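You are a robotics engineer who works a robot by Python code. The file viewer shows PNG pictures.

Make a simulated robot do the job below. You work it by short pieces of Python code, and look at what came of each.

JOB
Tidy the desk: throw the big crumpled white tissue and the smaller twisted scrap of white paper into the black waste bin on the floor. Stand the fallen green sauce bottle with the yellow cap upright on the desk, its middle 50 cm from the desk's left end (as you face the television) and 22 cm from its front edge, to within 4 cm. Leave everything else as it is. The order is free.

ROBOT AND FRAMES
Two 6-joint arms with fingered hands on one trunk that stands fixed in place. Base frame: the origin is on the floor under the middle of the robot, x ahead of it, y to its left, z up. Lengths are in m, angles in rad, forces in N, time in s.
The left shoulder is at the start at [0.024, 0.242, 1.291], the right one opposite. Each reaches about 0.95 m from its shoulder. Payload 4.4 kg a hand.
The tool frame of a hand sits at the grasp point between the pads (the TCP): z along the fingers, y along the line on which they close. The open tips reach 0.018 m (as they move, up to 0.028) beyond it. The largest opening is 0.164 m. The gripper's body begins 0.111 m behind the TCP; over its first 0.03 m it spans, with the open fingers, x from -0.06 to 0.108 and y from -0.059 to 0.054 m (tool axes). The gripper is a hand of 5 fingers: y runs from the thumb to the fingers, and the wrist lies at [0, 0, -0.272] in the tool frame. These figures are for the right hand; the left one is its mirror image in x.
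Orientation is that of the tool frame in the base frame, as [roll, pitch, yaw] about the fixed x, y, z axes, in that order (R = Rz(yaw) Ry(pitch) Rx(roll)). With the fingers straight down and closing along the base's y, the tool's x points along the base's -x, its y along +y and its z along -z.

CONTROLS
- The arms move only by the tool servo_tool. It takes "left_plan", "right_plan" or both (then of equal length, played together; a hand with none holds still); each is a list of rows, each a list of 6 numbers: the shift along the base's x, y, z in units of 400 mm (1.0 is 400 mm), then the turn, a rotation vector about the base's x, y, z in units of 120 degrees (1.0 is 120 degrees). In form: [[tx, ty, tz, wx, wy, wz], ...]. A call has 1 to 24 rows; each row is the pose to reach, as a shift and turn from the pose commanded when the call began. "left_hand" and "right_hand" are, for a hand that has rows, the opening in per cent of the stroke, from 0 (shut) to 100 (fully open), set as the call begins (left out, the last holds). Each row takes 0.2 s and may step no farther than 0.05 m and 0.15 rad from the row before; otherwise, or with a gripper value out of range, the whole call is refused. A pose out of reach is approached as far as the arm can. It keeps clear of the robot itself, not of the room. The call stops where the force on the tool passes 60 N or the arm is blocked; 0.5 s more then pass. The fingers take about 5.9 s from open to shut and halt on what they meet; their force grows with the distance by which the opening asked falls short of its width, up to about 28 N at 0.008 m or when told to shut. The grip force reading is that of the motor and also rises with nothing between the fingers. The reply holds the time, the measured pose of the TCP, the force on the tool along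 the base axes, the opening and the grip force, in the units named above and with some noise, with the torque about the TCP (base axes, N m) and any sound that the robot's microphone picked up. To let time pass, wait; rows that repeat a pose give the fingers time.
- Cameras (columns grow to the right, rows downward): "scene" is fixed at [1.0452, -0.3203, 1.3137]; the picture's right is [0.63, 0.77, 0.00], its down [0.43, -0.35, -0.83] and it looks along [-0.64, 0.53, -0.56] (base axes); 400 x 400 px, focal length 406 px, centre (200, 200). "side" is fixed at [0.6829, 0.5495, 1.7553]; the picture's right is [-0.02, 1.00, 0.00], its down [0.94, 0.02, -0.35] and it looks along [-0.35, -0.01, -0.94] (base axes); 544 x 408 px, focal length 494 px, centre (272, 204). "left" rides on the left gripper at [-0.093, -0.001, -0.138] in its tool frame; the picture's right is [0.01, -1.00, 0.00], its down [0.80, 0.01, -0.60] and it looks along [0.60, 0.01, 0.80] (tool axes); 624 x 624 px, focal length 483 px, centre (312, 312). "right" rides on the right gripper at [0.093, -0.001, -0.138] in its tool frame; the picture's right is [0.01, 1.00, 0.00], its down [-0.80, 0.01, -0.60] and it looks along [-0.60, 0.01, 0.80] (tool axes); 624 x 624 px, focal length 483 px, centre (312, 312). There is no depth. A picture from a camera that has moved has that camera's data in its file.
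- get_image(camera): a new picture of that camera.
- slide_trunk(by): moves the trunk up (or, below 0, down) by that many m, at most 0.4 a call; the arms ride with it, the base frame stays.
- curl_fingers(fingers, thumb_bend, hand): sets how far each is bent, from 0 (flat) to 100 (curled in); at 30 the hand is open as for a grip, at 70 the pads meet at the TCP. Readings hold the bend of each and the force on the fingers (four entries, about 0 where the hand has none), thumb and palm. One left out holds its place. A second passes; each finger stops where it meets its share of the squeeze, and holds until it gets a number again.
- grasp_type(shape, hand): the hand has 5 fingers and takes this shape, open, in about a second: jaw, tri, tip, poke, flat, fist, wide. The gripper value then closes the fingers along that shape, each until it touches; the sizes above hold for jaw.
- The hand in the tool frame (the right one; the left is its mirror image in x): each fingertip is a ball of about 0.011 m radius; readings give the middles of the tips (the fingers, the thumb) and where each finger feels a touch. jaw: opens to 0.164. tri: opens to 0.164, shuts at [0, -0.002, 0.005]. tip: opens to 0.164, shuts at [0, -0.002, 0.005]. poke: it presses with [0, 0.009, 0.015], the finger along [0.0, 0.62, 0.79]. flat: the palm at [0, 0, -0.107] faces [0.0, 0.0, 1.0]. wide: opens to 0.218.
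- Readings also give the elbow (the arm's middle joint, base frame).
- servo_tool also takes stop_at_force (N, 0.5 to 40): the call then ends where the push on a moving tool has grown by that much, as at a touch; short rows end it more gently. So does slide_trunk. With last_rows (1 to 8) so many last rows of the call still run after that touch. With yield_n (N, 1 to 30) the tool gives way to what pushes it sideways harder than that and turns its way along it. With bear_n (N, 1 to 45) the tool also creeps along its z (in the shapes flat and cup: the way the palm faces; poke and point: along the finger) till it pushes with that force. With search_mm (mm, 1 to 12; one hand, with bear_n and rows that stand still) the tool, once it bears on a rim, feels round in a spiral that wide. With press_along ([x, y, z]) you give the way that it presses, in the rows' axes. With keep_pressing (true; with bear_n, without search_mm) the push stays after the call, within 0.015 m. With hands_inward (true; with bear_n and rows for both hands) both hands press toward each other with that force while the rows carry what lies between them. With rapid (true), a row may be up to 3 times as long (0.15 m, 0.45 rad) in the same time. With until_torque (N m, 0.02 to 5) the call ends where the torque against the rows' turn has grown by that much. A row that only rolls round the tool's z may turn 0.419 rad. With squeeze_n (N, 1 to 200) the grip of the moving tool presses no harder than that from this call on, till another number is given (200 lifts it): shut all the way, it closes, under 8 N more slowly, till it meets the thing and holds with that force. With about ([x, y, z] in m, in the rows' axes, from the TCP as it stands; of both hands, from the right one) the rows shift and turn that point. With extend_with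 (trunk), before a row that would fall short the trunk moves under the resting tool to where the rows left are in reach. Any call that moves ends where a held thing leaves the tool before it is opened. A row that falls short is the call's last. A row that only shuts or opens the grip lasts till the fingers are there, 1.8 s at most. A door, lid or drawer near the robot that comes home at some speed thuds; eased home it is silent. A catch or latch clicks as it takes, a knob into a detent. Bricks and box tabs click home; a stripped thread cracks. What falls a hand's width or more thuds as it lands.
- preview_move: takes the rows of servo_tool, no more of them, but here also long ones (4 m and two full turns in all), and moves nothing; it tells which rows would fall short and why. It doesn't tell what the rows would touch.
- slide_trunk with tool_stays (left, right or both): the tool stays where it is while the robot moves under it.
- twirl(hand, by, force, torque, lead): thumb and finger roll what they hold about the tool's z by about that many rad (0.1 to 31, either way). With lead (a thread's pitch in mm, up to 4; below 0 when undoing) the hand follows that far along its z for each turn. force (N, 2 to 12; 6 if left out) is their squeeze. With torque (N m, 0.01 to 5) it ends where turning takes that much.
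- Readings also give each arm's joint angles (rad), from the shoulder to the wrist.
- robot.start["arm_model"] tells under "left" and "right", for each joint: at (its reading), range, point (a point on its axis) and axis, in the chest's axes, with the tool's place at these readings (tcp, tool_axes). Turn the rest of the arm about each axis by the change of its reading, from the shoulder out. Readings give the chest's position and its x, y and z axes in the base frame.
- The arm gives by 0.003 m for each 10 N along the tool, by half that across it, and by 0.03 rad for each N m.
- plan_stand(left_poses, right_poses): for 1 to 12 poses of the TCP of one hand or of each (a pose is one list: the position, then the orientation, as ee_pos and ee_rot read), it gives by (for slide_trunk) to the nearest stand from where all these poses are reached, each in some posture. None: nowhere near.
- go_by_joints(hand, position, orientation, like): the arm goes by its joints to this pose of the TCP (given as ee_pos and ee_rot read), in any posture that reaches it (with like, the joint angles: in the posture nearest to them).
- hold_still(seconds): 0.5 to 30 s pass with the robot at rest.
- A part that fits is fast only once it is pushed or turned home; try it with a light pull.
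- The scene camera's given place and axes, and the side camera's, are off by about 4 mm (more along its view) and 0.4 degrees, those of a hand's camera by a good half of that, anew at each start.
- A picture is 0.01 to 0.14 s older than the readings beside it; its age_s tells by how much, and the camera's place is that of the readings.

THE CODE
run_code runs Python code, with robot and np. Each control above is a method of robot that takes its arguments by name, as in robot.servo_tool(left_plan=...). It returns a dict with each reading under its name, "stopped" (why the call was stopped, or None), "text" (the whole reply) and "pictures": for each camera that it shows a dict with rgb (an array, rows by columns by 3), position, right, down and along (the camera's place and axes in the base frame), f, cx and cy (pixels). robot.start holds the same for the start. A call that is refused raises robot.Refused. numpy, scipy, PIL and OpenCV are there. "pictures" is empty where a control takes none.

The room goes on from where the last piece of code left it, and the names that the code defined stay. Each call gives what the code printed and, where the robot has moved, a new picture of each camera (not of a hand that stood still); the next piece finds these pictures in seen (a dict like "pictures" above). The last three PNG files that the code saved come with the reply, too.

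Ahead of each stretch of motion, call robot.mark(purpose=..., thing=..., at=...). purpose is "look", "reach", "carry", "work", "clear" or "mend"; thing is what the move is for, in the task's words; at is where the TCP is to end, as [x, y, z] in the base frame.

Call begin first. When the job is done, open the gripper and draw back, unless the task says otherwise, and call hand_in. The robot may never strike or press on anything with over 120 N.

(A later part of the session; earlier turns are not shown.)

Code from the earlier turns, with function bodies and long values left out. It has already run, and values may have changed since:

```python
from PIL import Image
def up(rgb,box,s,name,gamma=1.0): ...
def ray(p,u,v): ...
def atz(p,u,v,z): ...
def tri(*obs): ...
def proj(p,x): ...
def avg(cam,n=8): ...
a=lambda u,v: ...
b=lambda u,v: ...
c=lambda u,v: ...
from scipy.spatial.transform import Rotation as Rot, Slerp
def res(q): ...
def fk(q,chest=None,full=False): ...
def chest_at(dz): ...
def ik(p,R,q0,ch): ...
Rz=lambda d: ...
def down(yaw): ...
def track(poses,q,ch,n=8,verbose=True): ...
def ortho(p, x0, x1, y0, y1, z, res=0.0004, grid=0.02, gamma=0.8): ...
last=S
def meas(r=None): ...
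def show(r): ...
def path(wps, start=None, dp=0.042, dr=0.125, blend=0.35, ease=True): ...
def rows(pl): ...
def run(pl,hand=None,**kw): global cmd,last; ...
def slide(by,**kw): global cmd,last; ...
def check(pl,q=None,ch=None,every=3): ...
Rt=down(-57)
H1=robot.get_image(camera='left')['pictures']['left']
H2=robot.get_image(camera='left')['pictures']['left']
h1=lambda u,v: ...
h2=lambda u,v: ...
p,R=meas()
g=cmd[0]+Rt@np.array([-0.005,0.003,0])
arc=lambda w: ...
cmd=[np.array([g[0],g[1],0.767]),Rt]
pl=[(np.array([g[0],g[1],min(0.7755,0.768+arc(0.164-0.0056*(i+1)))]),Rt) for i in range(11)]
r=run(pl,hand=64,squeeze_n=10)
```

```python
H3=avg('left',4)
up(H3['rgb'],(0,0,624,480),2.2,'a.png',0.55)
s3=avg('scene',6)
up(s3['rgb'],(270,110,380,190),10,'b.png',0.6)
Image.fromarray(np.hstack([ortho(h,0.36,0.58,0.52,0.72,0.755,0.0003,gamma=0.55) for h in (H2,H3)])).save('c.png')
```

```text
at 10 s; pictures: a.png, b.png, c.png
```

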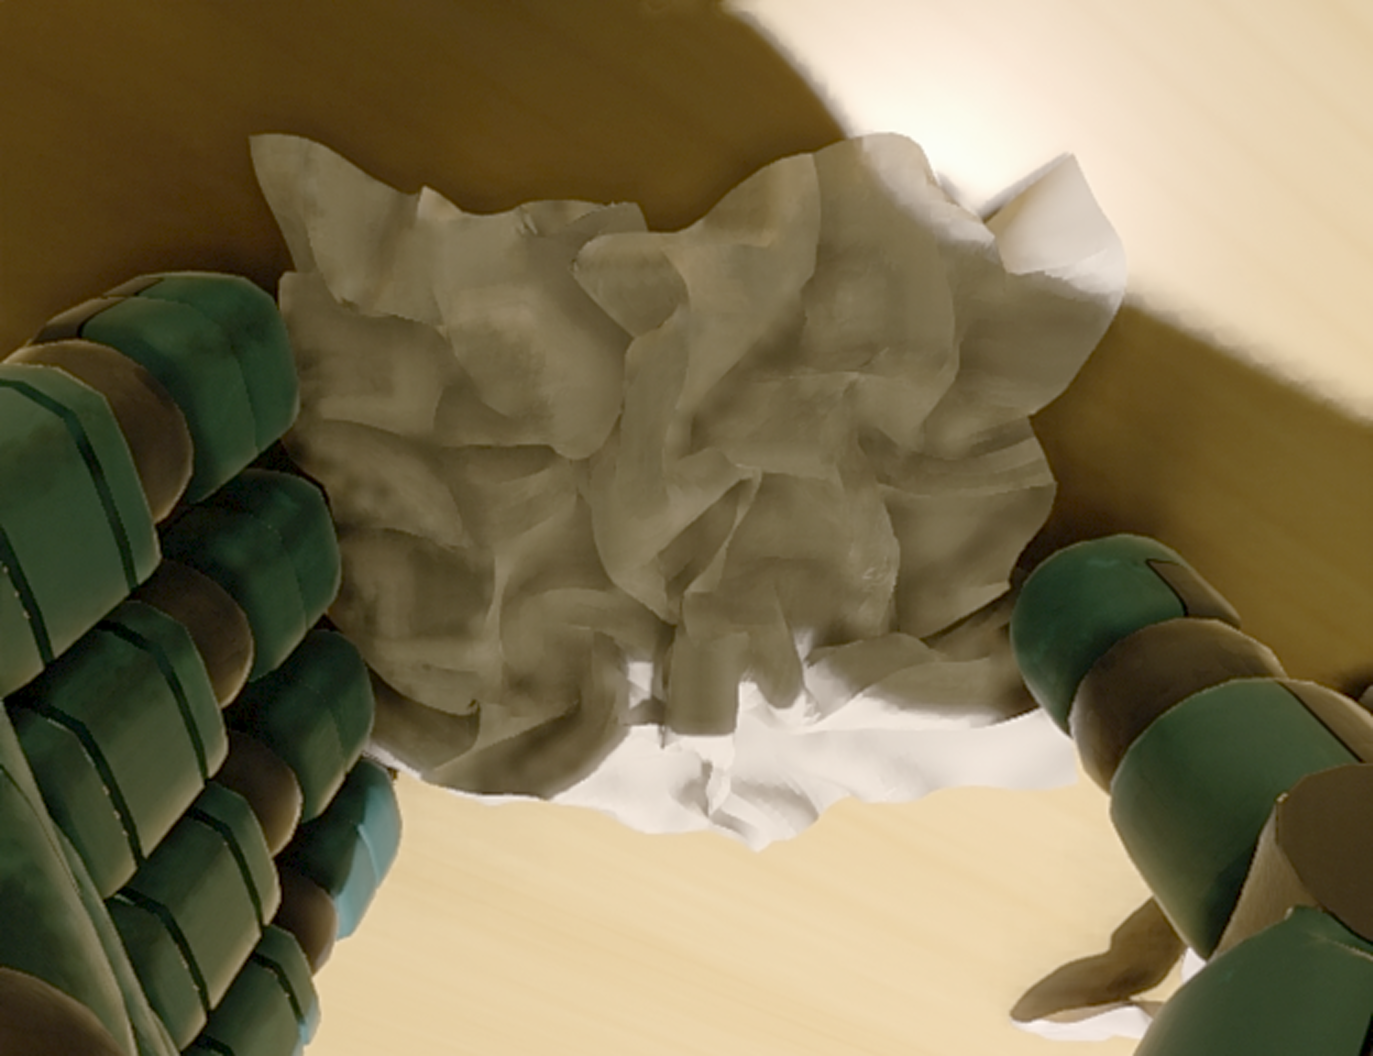

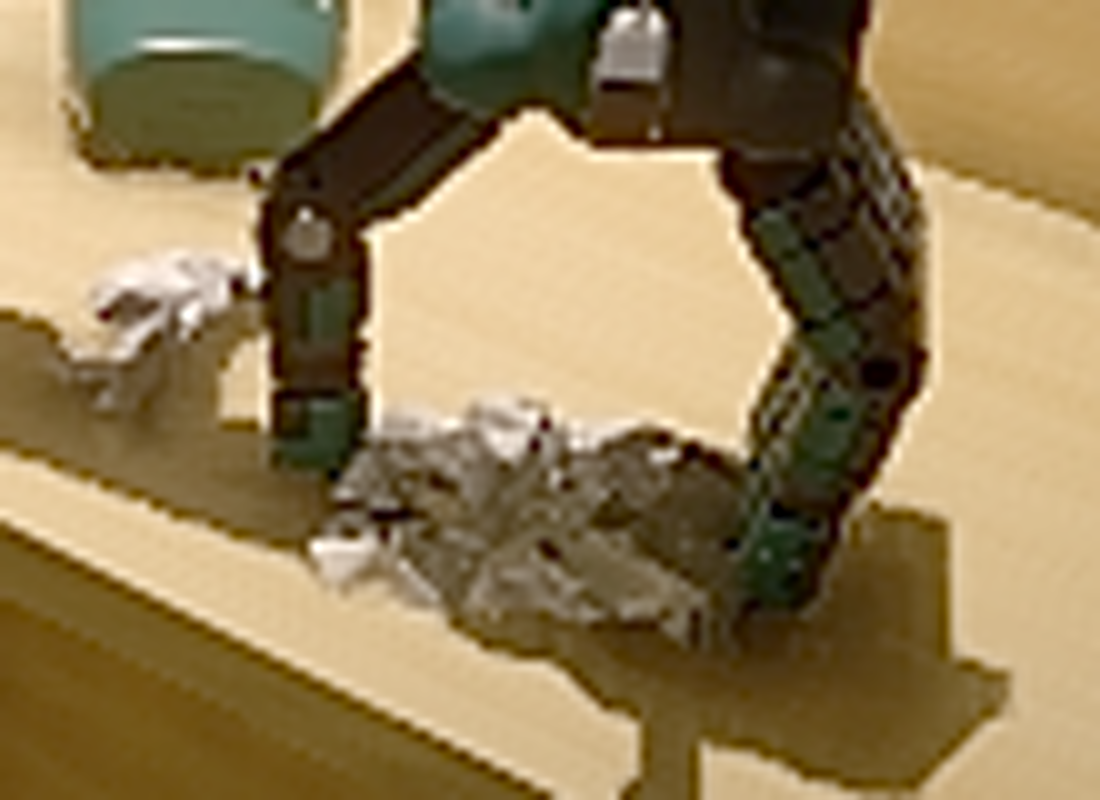

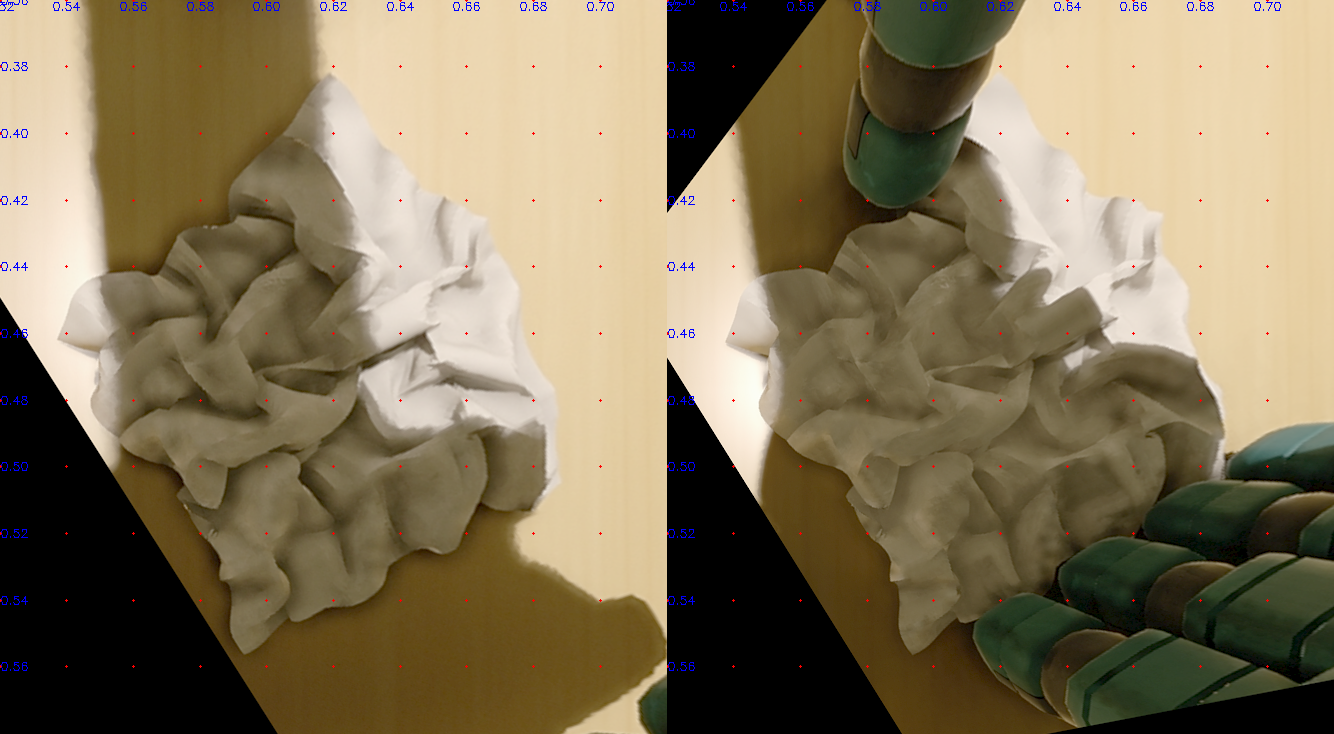

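```python
cmd=[np.array([g[0],g[1],0.7729]),Rt]
robot.mark(purpose='reach',thing='big crumpled white tissue',at=[float(g[0]),float(g[1]),0.7675])
pl=[(np.array([g[0],g[1],0.7675]),Rt) for i in range(14)]
r=run(pl,hand=0,squeeze_n=14);show(r)
```

```text
stopped None
clock 13.4
left_ee_pos [0.471, 0.6225, 0.7706]
left_ee_rot [-3.138, 0.001, 2.139]
left_ft_force [-1.6, -1.2, 5.6]
left_ft_torque [-0.12, 0.23, 0.03]
left_grip_width 0.0355
left_grip_force 0.0
left_finger forces [0.1, 0.1, 0.2, 0.2, 4.7, 0.0]
left_fingertips [[-0.0424, 0.0212, 0.007], [-0.0143, 0.021, 0.0061], [0.0136, 0.0209, 0.0067], [0.0432, 0.0207, 0.0071], [0.0002, -0.042, 0.0042]]
left_joint angles [0.344, 1.044, 0.0, 1.26, 1.002, -1.693, 0.403]
left_mean force [-0.39, -0.36, 3.84]
left_touch [None, None, None, None, [0.0002, -0.0466, 0.0194]]
right_mean force [-0.07, 0.02, -0.03]
left joints allow a turn about the tool's z of [3.316, -2.618]
>> left joints allow a turn about the tool's z of: [3.316, -2.618]
at 13 s; pictures: scene, left, side
```

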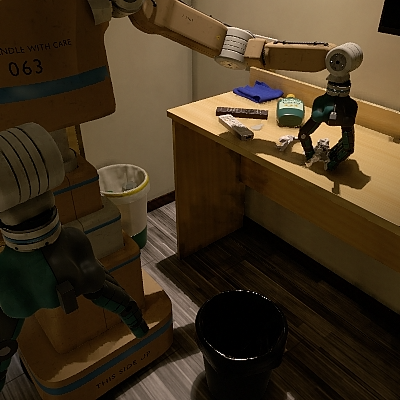

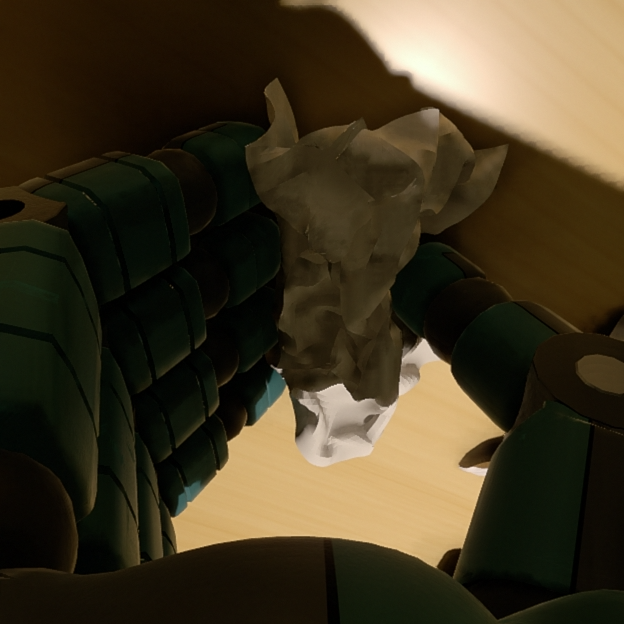

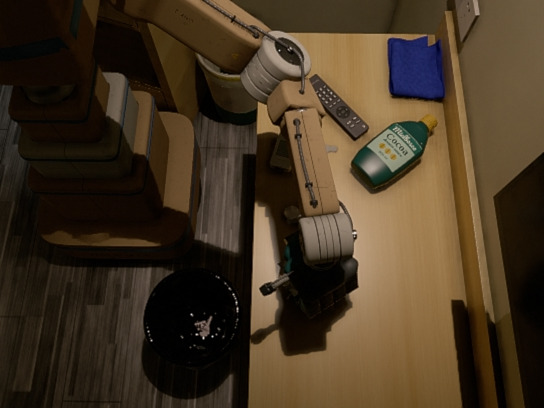

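```python
pl=[(np.array([g[0],g[1],0.7718]),Rt) for i in range(5)]
r=run(pl,hand=0);show(r)
```

```text
stopped None
clock 17.5
left_ee_pos [0.4722, 0.6215, 0.7722]
left_ee_rot [3.139, 0.002, 2.141]
left_ft_force [-0.5, 0.0, -0.1]
left_ft_torque [-0.02, -0.01, 0.01]
left_grip_width 0.0
left_grip_force 13.6
left_finger forces [0.0, 0.0, 0.0, 0.1, 0.1, 0.1]
left_fingertips [[-0.0431, 0.004, 0.0071], [-0.0136, 0.0037, 0.0071], [0.0137, 0.0039, 0.0065], [0.0438, 0.0038, 0.0067], [0.0002, -0.0158, 0.0047]]
left_joint angles [0.342, 1.049, 0.0, 1.271, 1.005, -1.693, 0.41]
left_mean force [-0.27, 0.1, 0.15]
right_mean force [-0.24, -0.11, 0.2]
left joints allow a turn about the tool's z of [3.316, -2.618]
>> left joints allow a turn about the tool's z of: [3.316, -2.618]
at 18 s; pictures: scene, left, side
```

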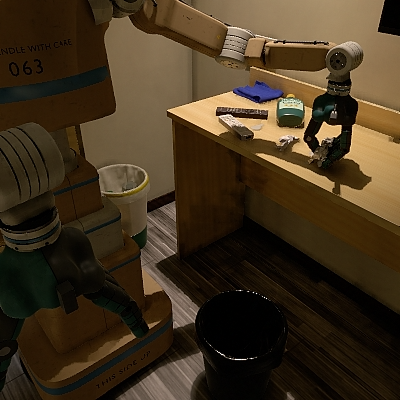

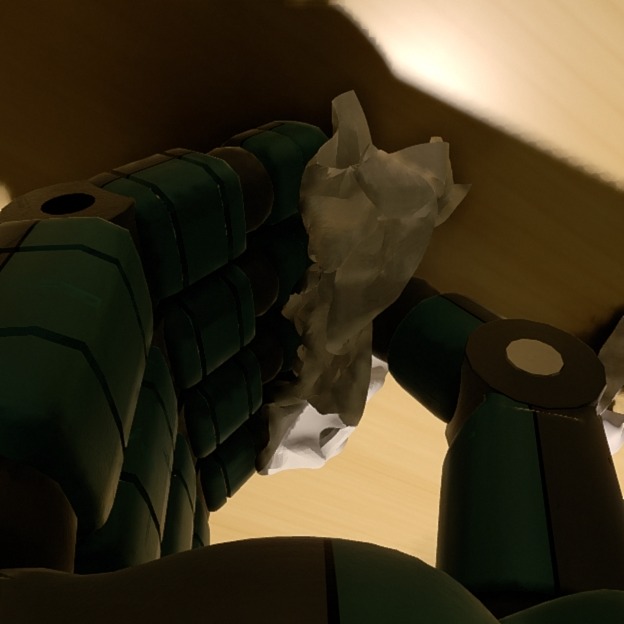

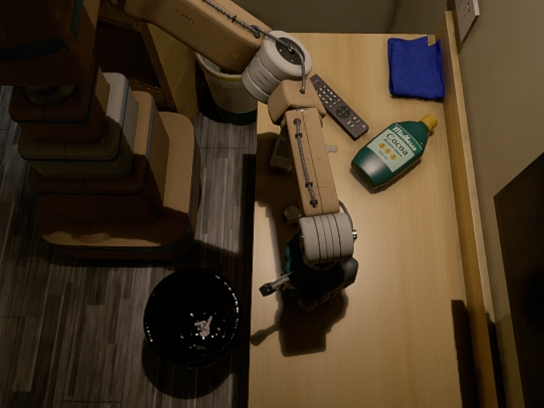

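```python
robot.mark(purpose='carry',thing='big crumpled white tissue',at=[0.479,0.315,0.42])
r=run(path([([g[0],g[1],0.81],Rt),([0.475,0.59,0.855],down(-60))],dp=0.03));show(r)
Ry=lambda d:Rot.from_euler('y',d,degrees=True).as_matrix()
plb=path([([0.49,0.33,0.85],Ry(-12)@down(-75)),([0.479,0.315,0.42],down(-85))])
print(len(plb));check(plb)
print(robot.preview_move(left_plan=rows(plb))['text'])
s3=avg('scene',4)
up(s3['rgb'],(270,70,380,190),8,'b.png',0.6)
```

```text
stopped None
clock 19.4
left_ee_pos [0.4742, 0.5894, 0.8558]
left_ee_rot [3.137, -0.001, 2.095]
left_ft_force [-0.8, -0.3, 0.2]
left_ft_torque [-0.01, 0.0, -0.01]
left_grip_width 0.0
left_grip_force 14.4
left_finger forces [0.1, 0.1, 0.1, 0.0, 0.0, 0.1]
left_fingertips [[-0.0431, 0.004, 0.0071], [-0.0136, 0.0037, 0.0071], [0.0137, 0.0039, 0.0065], [0.0438, 0.0038, 0.0067], [0.0002, -0.0158, 0.0047]]
left_joint angles [0.38, 1.15, 0.0, 1.445, 1.126, -1.833, 0.517]
left joints allow a turn about the tool's z of [3.491, -2.443]
>> left joints allow a turn about the tool's z of: [3.491, -2.443]
18
0 [0.476 0.576 0.855] e 0.0000 dq 0.03 [ 0.39  1.12  0.    1.45  1.1  -1.84  0.52] elb [0.16 0.55 1.05] wr [0.47 0.58 1.13]
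3 [0.482 0.468 0.853] e 0.0000 dq 0.11 [ 0.35  1.    0.    1.78  1.04 -1.88  0.69] elb [0.15 0.53 1.01] wr [0.46 0.47 1.12]
6 [0.488 0.355 0.821] e 0.0004 dq 0.15 [ 0.35  0.65  0.    1.97  0.72 -2.01  0.64] elb [0.17 0.45 0.92] wr [0.44 0.36 1.09]
9 [0.486 0.325 0.705] e 0.0000 dq 0.08 [ 0.25  0.38  0.    1.82  0.4  -1.86  0.37] elb [0.14 0.37 0.87] wr [0.45 0.33 0.97]
12 [0.483 0.321 0.583] e 0.0000 dq 0.12 [ 0.23  0.26  0.    1.49  0.27 -1.59  0.2 ] elb [0.13 0.33 0.85] wr [0.46 0.32 0.85]
15 [0.48  0.316 0.461] e 0.0000 dq 0.21 [ 0.34  0.2   0.    0.98  0.22 -1.25  0.08] elb [0.17 0.3  0.86] wr [0.47 0.32 0.73]
17 [0.479 0.315 0.42 ] e 0.0000 dq 0.11 [ 0.44  0.19  0.    0.69  0.22 -1.08  0.04] elb [0.21 0.29 0.87] wr [0.48 0.31 0.69]
every row is in reach
left fingertips at the last pose, as now bent (base frame): [[0.487, 0.273, 0.414], [0.484, 0.301, 0.414], [0.482, 0.329, 0.414], [0.479, 0.358, 0.414], [0.463, 0.314, 0.417]]
at 20 s; pictures: scene, left, side, b.png
```

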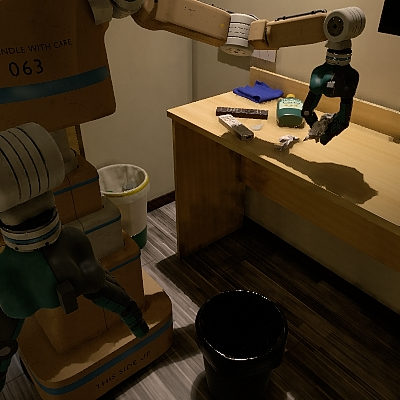

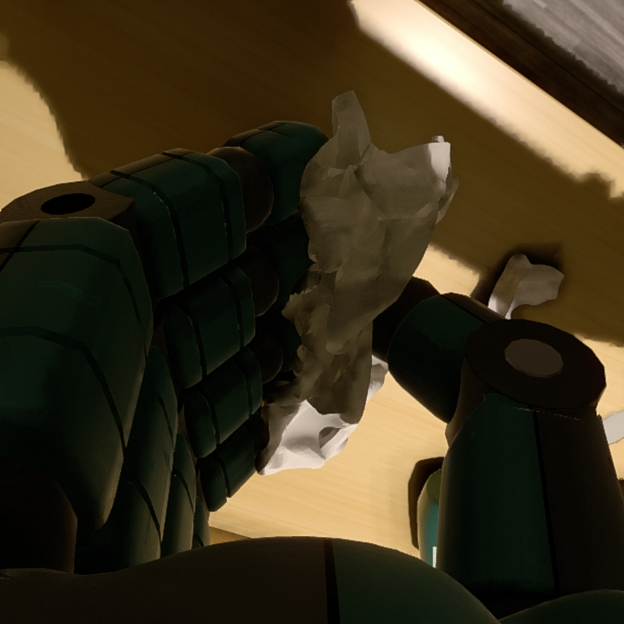

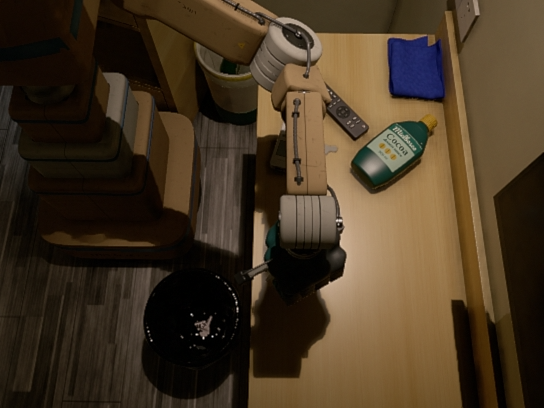

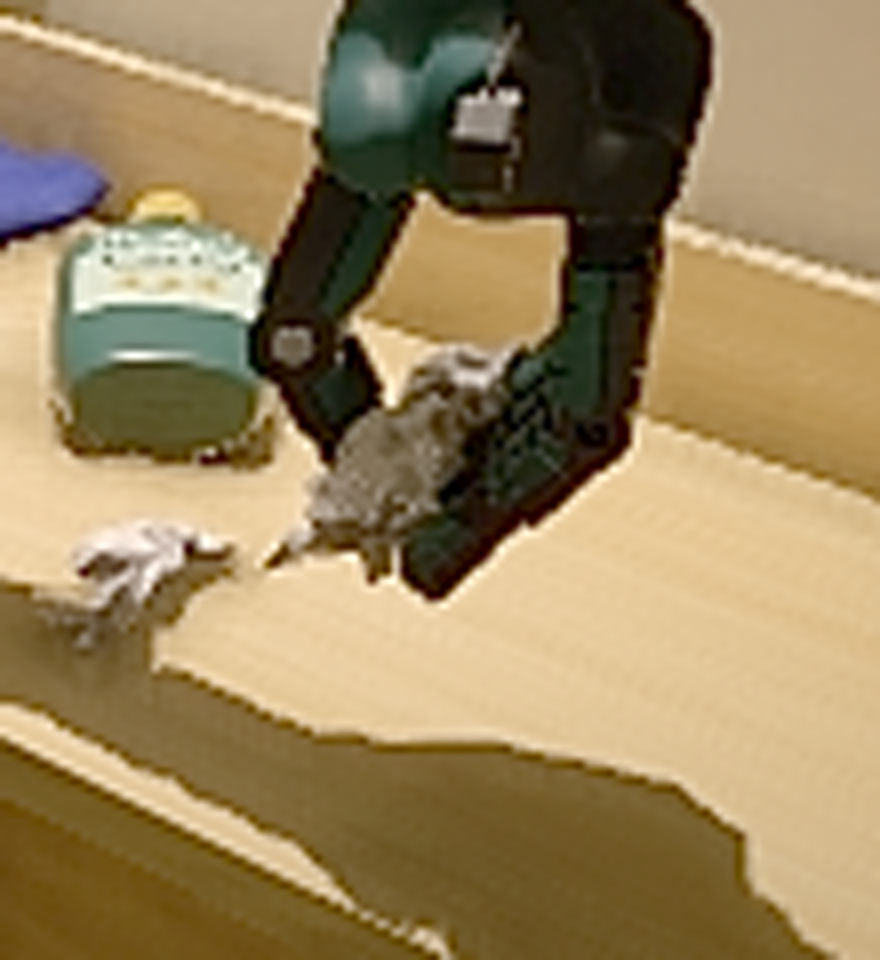

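```python
robot.mark(purpose='carry',thing='big crumpled white tissue',at=[0.479,0.318,0.41])
plb=path([([0.49,0.33,0.85],Ry(-15)@down(-75)),([0.479,0.318,0.41],down(-85))])
r=run(plb);show(r)
```

```text
stopped None
clock 23.8
left_ee_pos [0.4779, 0.3169, 0.4121]
left_ee_rot [3.141, -0.003, 1.659]
left_ft_force [-0.4, -0.4, -0.3]
left_ft_torque [0.02, 0.02, 0.01]
left_grip_width 0.0
left_grip_force 13.8
left_finger forces [0.1, 0.0, 0.0, 0.0, 0.0, 0.1]
left_fingertips [[-0.0431, 0.004, 0.0071], [-0.0136, 0.0037, 0.0071], [0.0137, 0.0039, 0.0065], [0.0438, 0.0038, 0.0067], [0.0002, -0.0158, 0.0047]]
left_joint angles [0.429, 0.187, 0.0, 0.688, 0.218, -1.068, 0.037]
left joints allow a turn about the tool's z of [2.967, -2.967]
>> left joints allow a turn about the tool's z of: [2.967, -2.967]
at 24 s; pictures: scene, left, side
```

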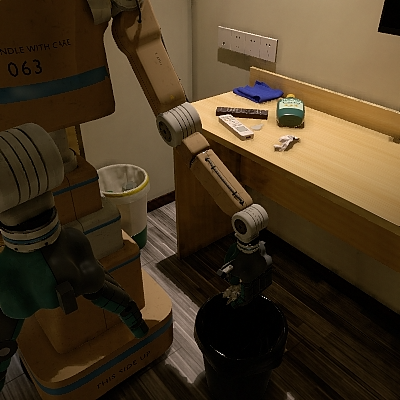

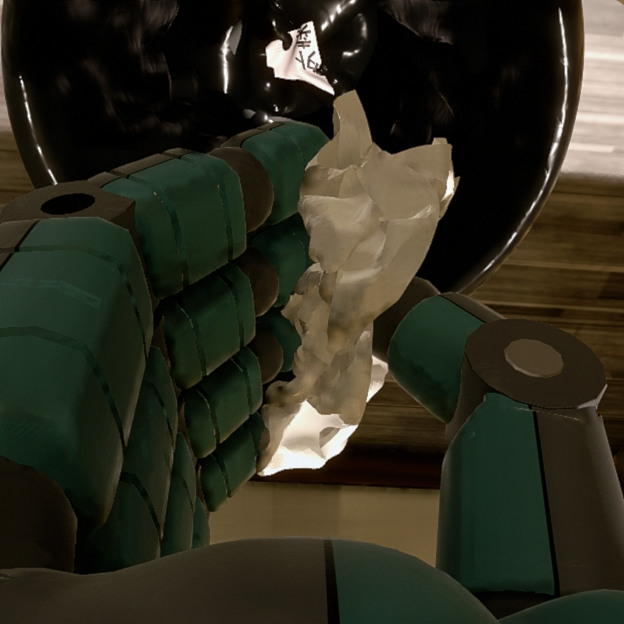

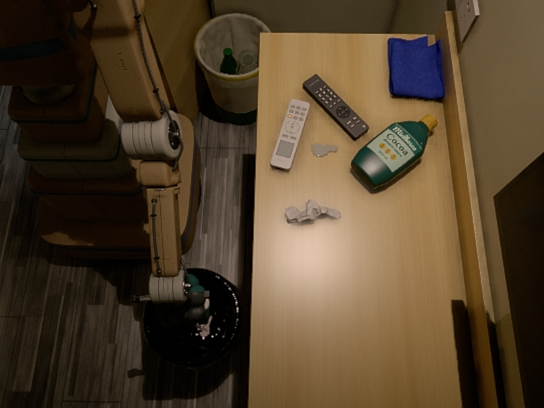

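```python
robot.mark(purpose='clear',thing='big crumpled white tissue',at=[0.479,0.318,0.41])
r=run([tuple(cmd)]*8,hand=58);show(r)
```

```text
stopped None
clock 26.4
left_ee_pos [0.4778, 0.3171, 0.4122]
left_ee_rot [3.14, -0.005, 1.659]
left_ft_force [-0.3, -0.3, -0.1]
left_ft_torque [0.0, 0.0, 0.01]
left_grip_width 0.0938
left_grip_force 0.1
left_finger forces [0.0, 0.1, 0.0, 0.0, 0.0, 0.1]
left_fingertips [[-0.0433, 0.059, 0.0061], [-0.0139, 0.0583, 0.0061], [0.0136, 0.059, 0.0065], [0.0428, 0.0588, 0.0058], [0.0004, -0.0622, 0.0031]]
left_joint angles [0.428, 0.187, 0.0, 0.691, 0.216, -1.068, 0.038]
left_mean force [0.06, -0.03, 0.18]
right_mean force [0.0, 0.07, -0.1]
left joints allow a turn about the tool's z of [2.967, -2.967]
>> left joints allow a turn about the tool's z of: [2.967, -2.967]
at 26 s; pictures: scene, left, side
```

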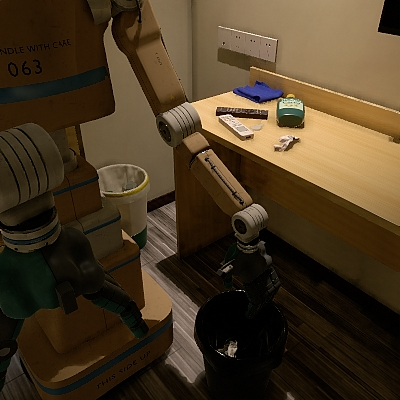

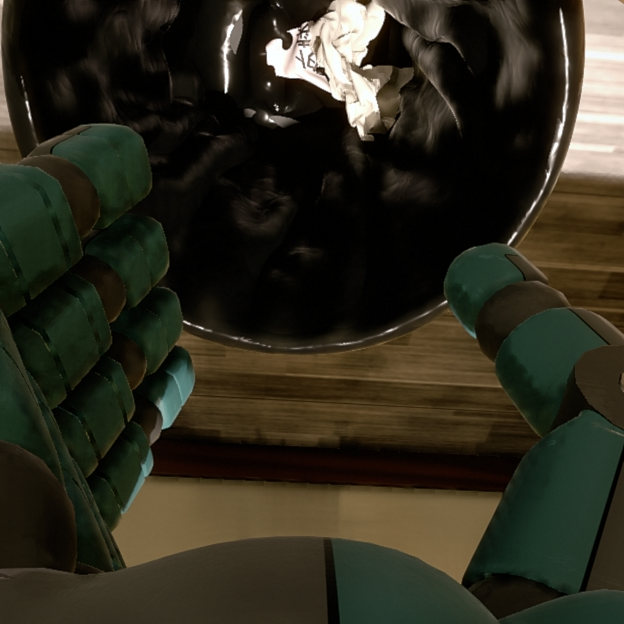

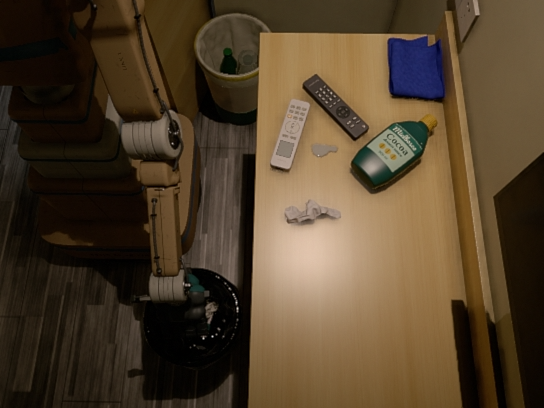

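```python
Rs=down(-85)
robot.mark(purpose='reach',thing='smaller twisted scrap of white paper',at=[0.322,0.626,0.771])
pl=path([([0.48,0.33,0.86],Ry(-15)@down(-85)),([0.335,0.60,0.855],Rs),([0.322,0.626,0.825],Rs)])
print(len(pl));check(pl,every=2)
t=robot.preview_move(left_plan=rows(pl))['text'];print(t)
if t.startswith('every row'):
    r=run(pl,hand=52);show(r)
    H4=avg('left',3)
    Image.fromarray(ortho(H4,0.24,0.40,0.53,0.73,0.758,0.0002,gamma=0.6)).save('a.png')
```

```text
20
0 [0.479 0.318 0.424] e 0.0000 dq 0.03 [ 0.42  0.2   0.    0.72  0.23 -1.09  0.03] elb [0.2  0.3  0.87] wr [0.48 0.32 0.7 ]
2 [0.479 0.32  0.493] e 0.0000 dq 0.23 [ 0.28  0.22  0.    1.16  0.23 -1.34  0.08] elb [0.15 0.31 0.85] wr [0.47 0.32 0.76]
4 [0.479 0.322 0.576] e 0.0000 dq 0.15 [ 0.21  0.26  0.    1.5   0.26 -1.56  0.13] elb [0.13 0.33 0.85] wr [0.45 0.32 0.85]
6 [0.48  0.325 0.659] e 0.0000 dq 0.12 [ 0.2   0.33  0.    1.75  0.34 -1.74  0.2 ] elb [0.12 0.35 0.86] wr [0.44 0.32 0.93]
8 [0.479 0.329 0.742] e 0.0000 dq 0.09 [ 0.23  0.45  0.    1.94  0.47 -1.89  0.32] elb [0.13 0.39 0.87] wr [0.43 0.33 1.01]
10 [0.467 0.353 0.82 ] e 0.0000 dq 0.16 [ 0.27  0.69  0.    2.07  0.75 -1.96  0.5 ] elb [0.14 0.46 0.92] wr [0.41 0.35 1.09]
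12 [0.434 0.415 0.858] e 0.0000 dq 0.21 [ 0.18  1.09  0.    2.09  1.12 -1.76  0.61] elb [0.1  0.55 1.02] wr [0.39 0.42 1.13]
14 [0.395 0.489 0.857] e 0.0000 dq 0.18 [-0.04  1.46  0.    2.    1.4  -1.44  0.5 ] elb [0.05 0.59 1.14] wr [0.37 0.49 1.13]
16 [0.355 0.562 0.856] e 0.0016 dq 0.28 [-0.44  1.93  0.    1.84  1.82 -0.99  0.24] elb [0.06 0.57 1.29] wr [0.35 0.56 1.13]
17 [0.336 0.598 0.852] e 0.0068 dq 0.14 [-0.5   1.93  0.    1.74  1.89 -1.01  0.11] elb [0.06 0.58 1.29] wr [0.34 0.6  1.12]
18 [0.326 0.617 0.835] e 0.0037 dq 0.07 [-0.57  1.93  0.    1.7   1.91 -0.95  0.04] elb [0.06 0.58 1.29] wr [0.33 0.62 1.11]
19 [0.322 0.626 0.825] e 0.0009 dq 0.04 [-0.61  1.93  0.    1.68  1.93 -0.91  0.01] elb [0.06 0.58 1.29] wr [0.32 0.63 1.1 ]
left hand would fall short: row 17, 18, 19, 20 (row 17: the arm can't take that pose from this posture; short by 0.009 m and 0.0 rad; the last pose is in reach with the trunk moved by 0.05 m; with extend_with the robot looks for a place from which the rows are in reach)
left fingertips at the last pose, as now bent (base frame): [[0.385, 0.588, 0.82], [0.382, 0.617, 0.82], [0.38, 0.645, 0.82], [0.377, 0.674, 0.82], [0.26, 0.621, 0.823]]
at 26 s; pictures: scene, side
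```

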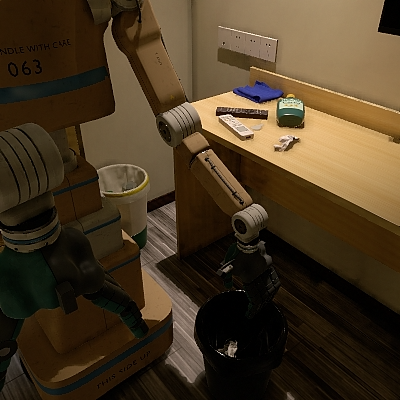

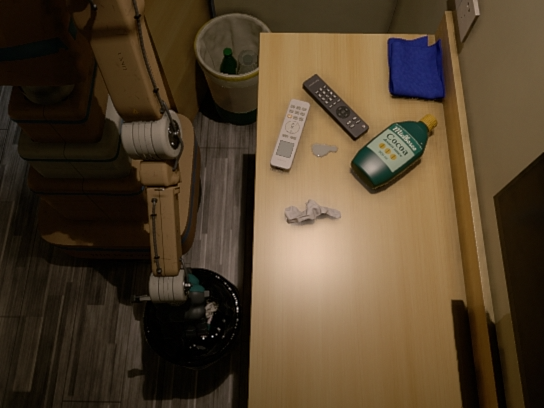

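```python
pl=path([([0.48,0.335,0.84],Ry(-15)@down(-85)),([0.365,0.60,0.822],Rs),([0.326,0.626,0.803],Rs)])
print(len(pl));check(pl,every=1)
t=robot.preview_move(left_plan=rows(pl))['text'];print(t)
if t.startswith('every row'):
    r=run(pl,hand=52);show(r)
    H4=avg('left',3)
    Image.fromarray(ortho(H4,0.24,0.40,0.53,0.73,0.758,0.0002,gamma=0.6)).save('a.png')
```

```text
20
0 [0.479 0.319 0.423] e 0.0000 dq 0.03 [ 0.42  0.2   0.    0.72  0.23 -1.09  0.03] elb [0.2  0.3  0.87] wr [0.48 0.32 0.7 ]
1 [0.479 0.32  0.45 ] e 0.0000 dq 0.20 [ 0.35  0.2   0.    0.92  0.22 -1.2   0.05] elb [0.18 0.3  0.86] wr [0.47 0.32 0.72]
2 [0.479 0.321 0.49 ] e 0.0000 dq 0.23 [ 0.28  0.22  0.    1.15  0.23 -1.33  0.08] elb [0.15 0.31 0.85] wr [0.47 0.32 0.76]
3 [0.479 0.323 0.53 ] e 0.0000 dq 0.18 [ 0.24  0.24  0.    1.33  0.24 -1.44  0.1 ] elb [0.14 0.32 0.85] wr [0.46 0.32 0.8 ]
4 [0.479 0.324 0.57 ] e 0.0000 dq 0.15 [ 0.21  0.26  0.    1.48  0.26 -1.54  0.12] elb [0.13 0.33 0.85] wr [0.45 0.32 0.84]
5 [0.479 0.326 0.61 ] e 0.0000 dq 0.13 [ 0.19  0.29  0.    1.61  0.29 -1.63  0.16] elb [0.12 0.34 0.85] wr [0.45 0.33 0.88]
6 [0.48  0.328 0.65 ] e 0.0000 dq 0.12 [ 0.19  0.33  0.    1.73  0.33 -1.71  0.19] elb [0.12 0.35 0.85] wr [0.44 0.33 0.92]
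7 [0.48  0.329 0.69 ] e 0.0000 dq 0.10 [ 0.2   0.38  0.    1.83  0.38 -1.79  0.24] elb [0.12 0.37 0.86] wr [0.43 0.33 0.96]
8 [0.479 0.333 0.73 ] e 0.0000 dq 0.09 [ 0.22  0.44  0.    1.92  0.46 -1.86  0.3 ] elb [0.13 0.39 0.87] wr [0.43 0.33 1.  ]
9 [0.476 0.342 0.769] e 0.0000 dq 0.11 [ 0.24  0.54  0.    1.99  0.57 -1.91  0.38] elb [0.14 0.42 0.89] wr [0.42 0.34 1.04]
10 [0.469 0.359 0.804] e 0.0000 dq 0.16 [ 0.25  0.68  0.    2.05  0.72 -1.92  0.47] elb [0.14 0.46 0.92] wr [0.41 0.36 1.07]
11 [0.457 0.389 0.828] e 0.0000 dq 0.18 [ 0.23  0.86  0.    2.06  0.9  -1.86  0.53] elb [0.13 0.5  0.96] wr [0.4  0.39 1.09]
12 [0.441 0.425 0.834] e 0.0000 dq 0.17 [ 0.17  1.03  0.    2.03  1.05 -1.76  0.54] elb [0.1  0.54 1.01] wr [0.39 0.42 1.1 ]
13 [0.425 0.461 0.831] e 0.0000 dq 0.14 [ 0.1   1.17  0.    1.98  1.17 -1.65  0.49] elb [0.08 0.56 1.04] wr [0.39 0.46 1.1 ]
14 [0.409 0.498 0.829] e 0.0000 dq 0.12 [ 0.03  1.29  0.    1.92  1.26 -1.56  0.43] elb [0.06 0.58 1.08] wr [0.38 0.5  1.1 ]
15 [0.393 0.535 0.826] e 0.0000 dq 0.10 [-0.04  1.38  0.    1.84  1.35 -1.48  0.34] elb [0.05 0.59 1.11] wr [0.38 0.53 1.1 ]
16 [0.377 0.572 0.824] e 0.0000 dq 0.10 [-0.09  1.45  0.    1.76  1.43 -1.43  0.24] elb [0.04 0.59 1.14] wr [0.37 0.57 1.1 ]
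17 [0.357 0.605 0.818] e 0.0000 dq 0.09 [-0.18  1.51  0.    1.68  1.5  -1.37  0.15] elb [0.04 0.59 1.16] wr [0.36 0.6  1.09]
18 [0.336 0.619 0.808] e 0.0000 dq 0.12 [-0.3   1.59  0.    1.68  1.57 -1.24  0.11] elb [0.03 0.59 1.18] wr [0.34 0.62 1.08]
19 [0.326 0.626 0.803] e 0.0000 dq 0.07 [-0.36  1.63  0.    1.67  1.61 -1.18  0.08] elb [0.02 0.59 1.2 ] wr [0.33 0.63 1.07]
every row is in reach
left fingertips at the last pose, as now bent (base frame): [[0.389, 0.588, 0.798], [0.386, 0.617, 0.798], [0.384, 0.645, 0.798], [0.381, 0.674, 0.798], [0.264, 0.621, 0.801]]
stopped None
clock 30.9
left_ee_pos [0.3267, 0.6281, 0.8039]
left_ee_rot [3.141, 0.003, 1.661]
left_ft_force [-0.2, -0.2, 0.0]
left_ft_torque [-0.02, -0.02, 0.04]
left_grip_width 0.0849
left_grip_force 0.0
left_finger forces [0.0, 0.0, 0.0, 0.0, 0.0, 0.0]
left_fingertips [[-0.043, 0.054, 0.0057], [-0.0145, 0.0543, 0.0059], [0.0134, 0.0532, 0.0066], [0.0424, 0.0541, 0.0059], [-0.0005, -0.0566, 0.0028]]
left_joint angles [-0.421, 1.702, 0.0, 1.691, 1.676, -1.107, 0.089]
left joints allow a turn about the tool's z of [2.967, -2.793]
>> left joints allow a turn about the tool's z of: [2.967, -2.793]
at 31 s; pictures: scene, left, side, a.png
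```

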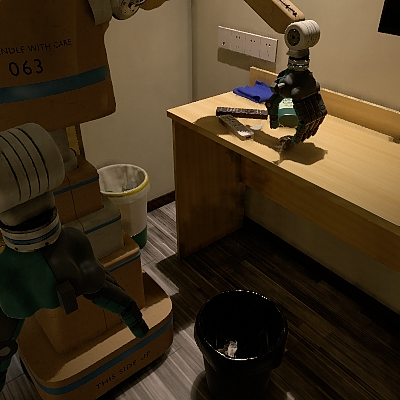

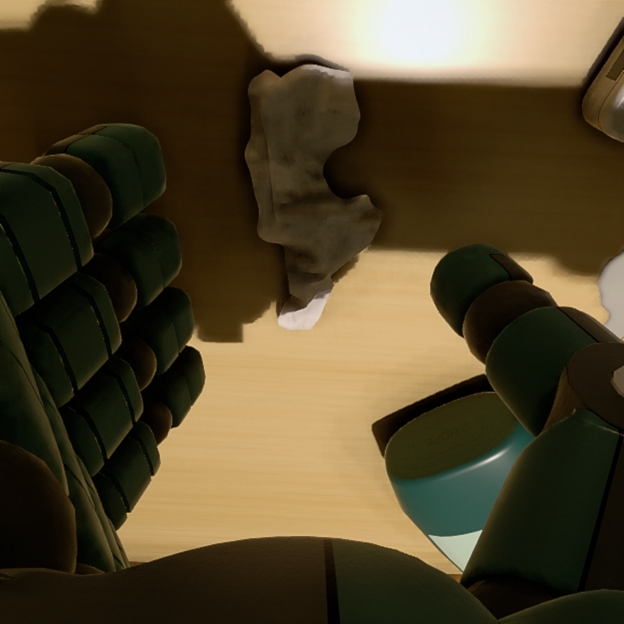

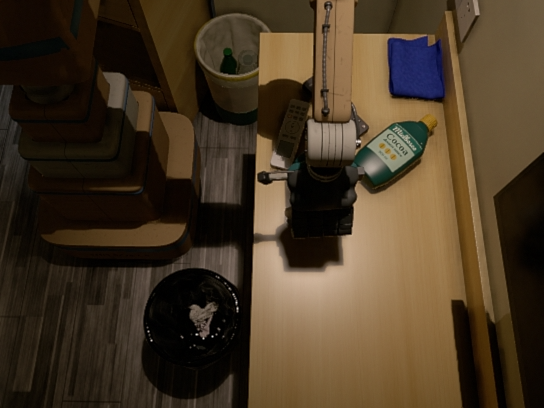

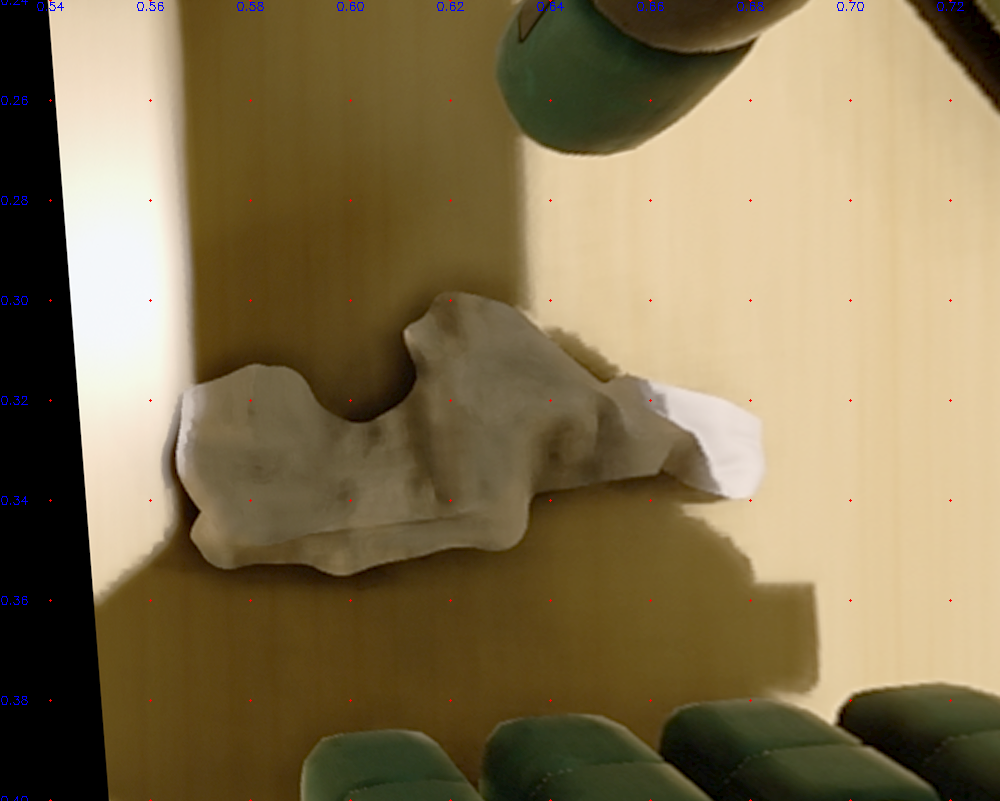

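```python
robot.mark(purpose='reach',thing='smaller twisted scrap of white paper',at=[0.326,0.623,0.771])
r=run(path([([0.326,0.623,0.7708],Rs)],dp=0.02));show(r)
if not r['stopped']:
    r=run([tuple(cmd)]*10,hand=0);show(r)
```

```text
stopped None
clock 31.9
left_ee_pos [0.3261, 0.6226, 0.7722]
left_ee_rot [-3.14, 0.003, 1.661]
left_ft_force [-1.0, 0.9, -0.6]
left_ft_torque [-0.01, 0.01, 0.0]
left_grip_width 0.0849
left_grip_force 0.1
left_finger forces [0.0, 0.0, 0.0, 0.0, 0.0, 0.0]
left_fingertips [[-0.043, 0.054, 0.0057], [-0.0145, 0.0543, 0.0059], [0.0134, 0.0532, 0.0066], [0.0424, 0.0541, 0.0059], [-0.0005, -0.0566, 0.0028]]
left_joint angles [-0.323, 1.52, 0.0, 1.684, 1.497, -1.223, 0.11]
left joints allow a turn about the tool's z of [2.967, -2.793]
>> left joints allow a turn about the tool's z of: [2.967, -2.793]
stopped None
clock 38.7
left_ee_pos [0.3256, 0.623, 0.7724]
left_ee_rot [3.141, 0.003, 1.661]
left_ft_force [-0.1, 0.1, -1.0]
left_ft_torque [0.0, -0.03, -0.01]
left_grip_width 0.0
left_grip_force 14.2
left_finger forces [0.0, 0.1, 0.1, 0.0, 0.0, 0.0]
left_fingertips [[-0.0435, 0.003, 0.0075], [-0.0138, 0.0049, 0.0063], [0.0143, 0.0037, 0.0066], [0.0436, 0.0036, 0.0073], [-0.0003, -0.0134, 0.0029]]
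left_joint angles [-0.33, 1.525, 0.0, 1.686, 1.501, -1.215, 0.11]
left_mean force [-0.01, 0.1, 0.0]
right_mean force [-0.08, 0.1, 0.04]
left joints allow a turn about the tool's z of [2.967, -2.793]
>> left joints allow a turn about the tool's z of: [2.967, -2.793]
at 39 s; pictures: scene, left, side
```

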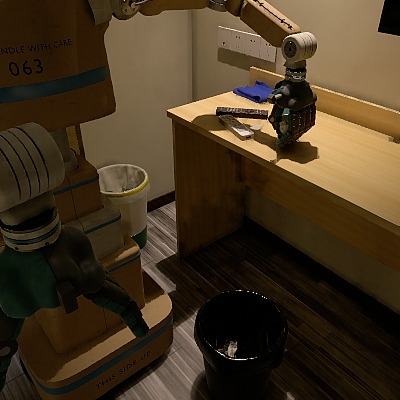

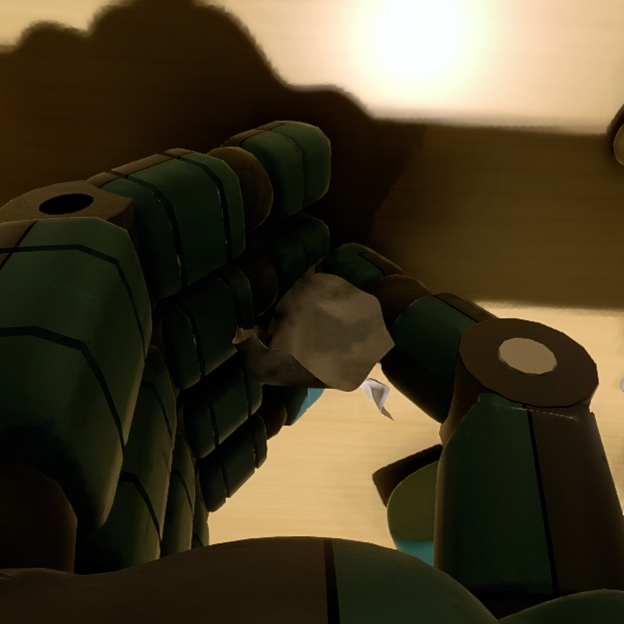

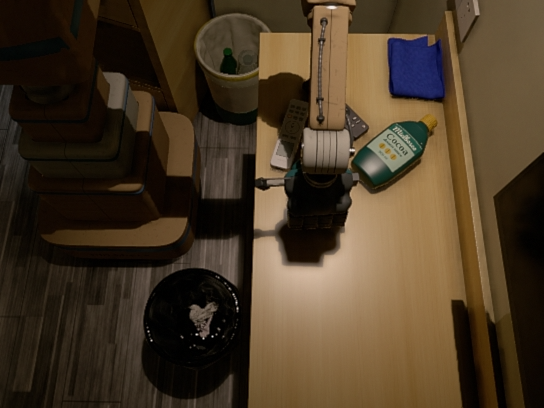

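```python
robot.mark(purpose='carry',thing='smaller twisted scrap of white paper',at=[0.479,0.312,0.41])
r=run(path([([0.332,0.62,0.805],Rs),([0.368,0.595,0.826],Rs)],dp=0.03));show(r)
s3=avg('scene',4)
up(s3['rgb'],(250,60,360,180),8,'b.png',0.6)
```

```text
stopped None
clock 40.3
left_ee_pos [0.367, 0.5953, 0.8273]
left_ee_rot [3.141, 0.002, 1.661]
left_ft_force [0.2, 0.8, 0.4]
left_ft_torque [0.01, 0.03, -0.02]
left_grip_width 0.0
left_grip_force 14.0
left_finger forces [0.1, 0.0, 0.0, 0.1, 0.0, 0.0]
left_fingertips [[-0.0435, 0.003, 0.0075], [-0.0138, 0.0049, 0.0063], [0.0143, 0.0037, 0.0066], [0.0436, 0.0036, 0.0073], [-0.0003, -0.0134, 0.0029]]
left_joint angles [-0.154, 1.536, 0.0, 1.724, 1.51, -1.386, 0.199]
left joints allow a turn about the tool's z of [3.142, -2.793]
>> left joints allow a turn about the tool's z of: [3.142, -2.793]
at 40 s; pictures: scene, left, side, b.png
```

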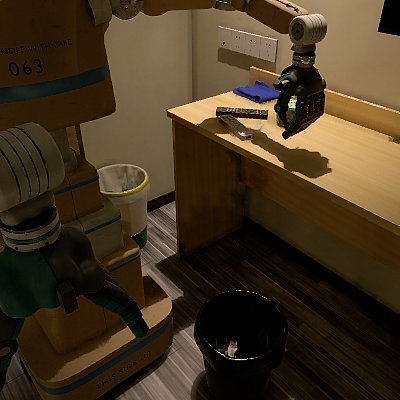

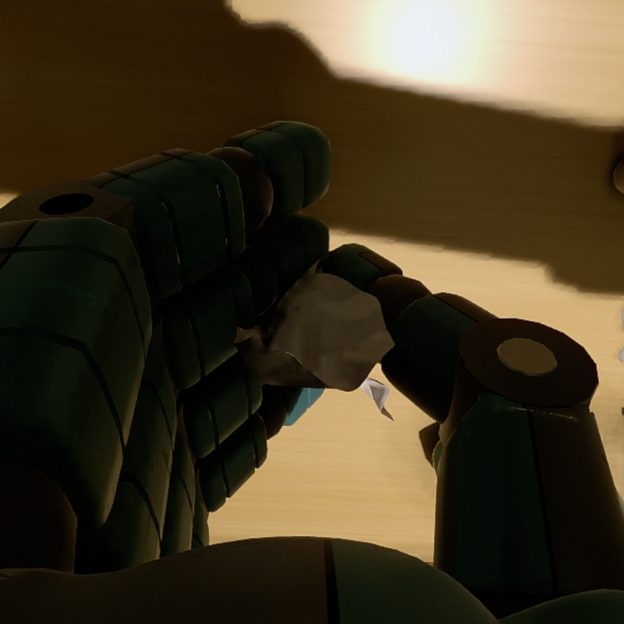

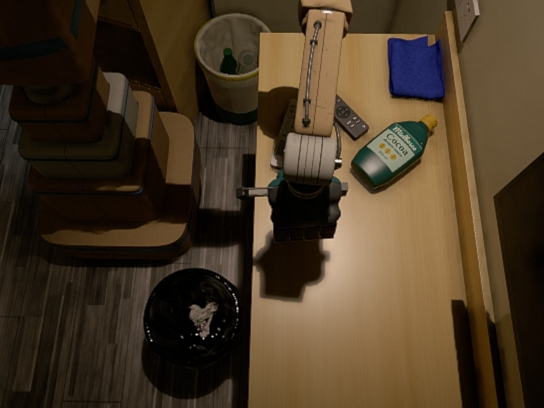

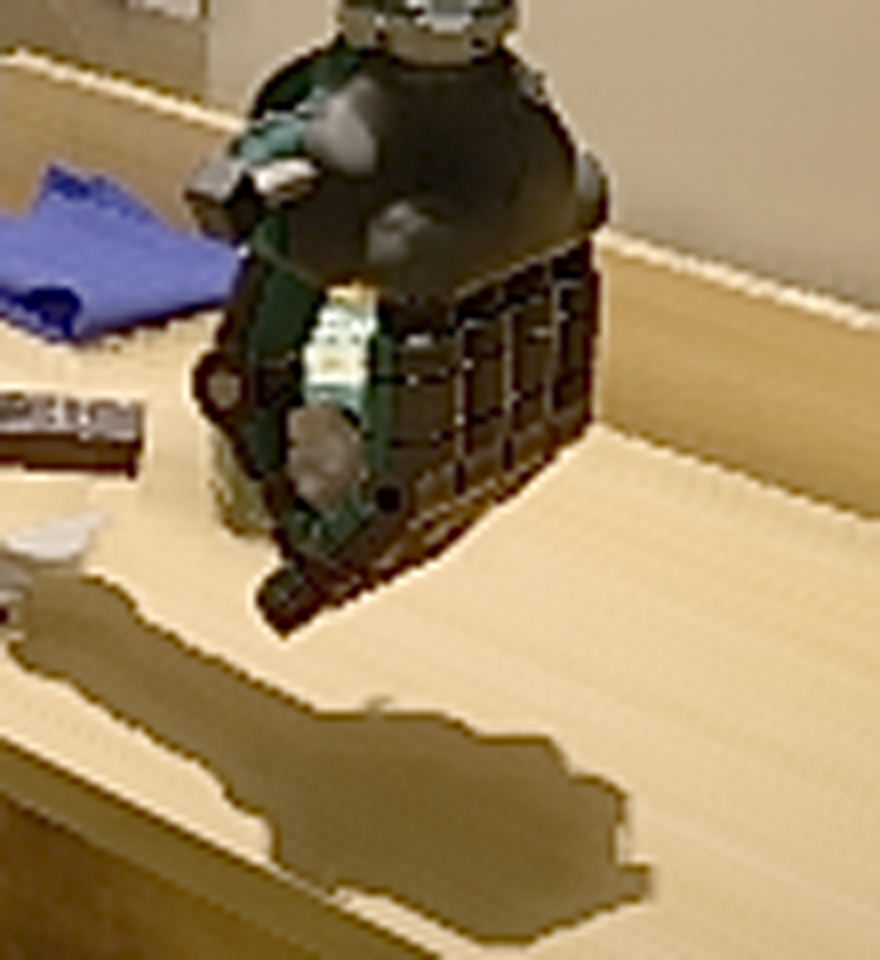

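```python
r=run(path([([0.48,0.335,0.84],Ry(-15)@down(-85)),([0.479,0.312,0.41],down(-85))]));show(r)
Hb=robot.get_image(camera='left')['pictures']['left'];up(Hb['rgb'],(0,0,624,624),1,'a.png',0.7)
if not r['stopped'] and np.linalg.norm(meas()[0]-[0.479,0.312,0.41])<0.01:
    robot.mark(purpose='clear',thing='smaller twisted scrap of white paper',at=[0.479,0.312,0.41])
    r=run([tuple(cmd)]*8,hand=58);show(r)
```

```text
stopped None
clock 44.4
left_ee_pos [0.4781, 0.3101, 0.4129]
left_ee_rot [-3.141, -0.001, 1.656]
left_ft_force [0.2, 0.0, 0.1]
left_ft_torque [0.01, 0.03, 0.0]
left_grip_width 0.0
left_grip_force 13.8
left_finger forces [0.1, 0.1, 0.0, 0.0, 0.0, 0.0]
left_fingertips [[-0.0435, 0.003, 0.0075], [-0.0138, 0.0049, 0.0063], [0.0143, 0.0037, 0.0066], [0.0436, 0.0036, 0.0073], [-0.0003, -0.0138, 0.0033]]
left_joint angles [0.428, 0.18, 0.0, 0.698, 0.213, -1.073, 0.042]
left joints allow a turn about the tool's z of [2.967, -2.967]
>> left joints allow a turn about the tool's z of: [2.967, -2.967]
stopped None
clock 47.6
left_ee_pos [0.4819, 0.3115, 0.4117]
left_ee_rot [3.141, -0.001, 1.656]
left_ft_force [0.3, 0.5, -0.2]
left_ft_torque [0.02, 0.02, 0.0]
left_grip_width 0.0952
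left_grip_force 0.0
left_finger forces [0.0, 0.1, 0.0, 0.1, 0.1, 0.0]
left_fingertips [[-0.0431, 0.0595, 0.0066], [-0.0141, 0.0589, 0.0054], [0.0142, 0.0593, 0.0064], [0.0434, 0.0594, 0.0061], [0.0, -0.0619, 0.0045]]
left_joint angles [0.438, 0.18, 0.0, 0.677, 0.215, -1.063, 0.04]
left_mean force [0.06, 0.17, 0.02]
right_mean force [0.02, 0.0, 0.16]
left joints allow a turn about the tool's z of [2.967, -2.967]
>> left joints allow a turn about the tool's z of: [2.967, -2.967]
at 48 s; pictures: scene, left, side, a.png
```

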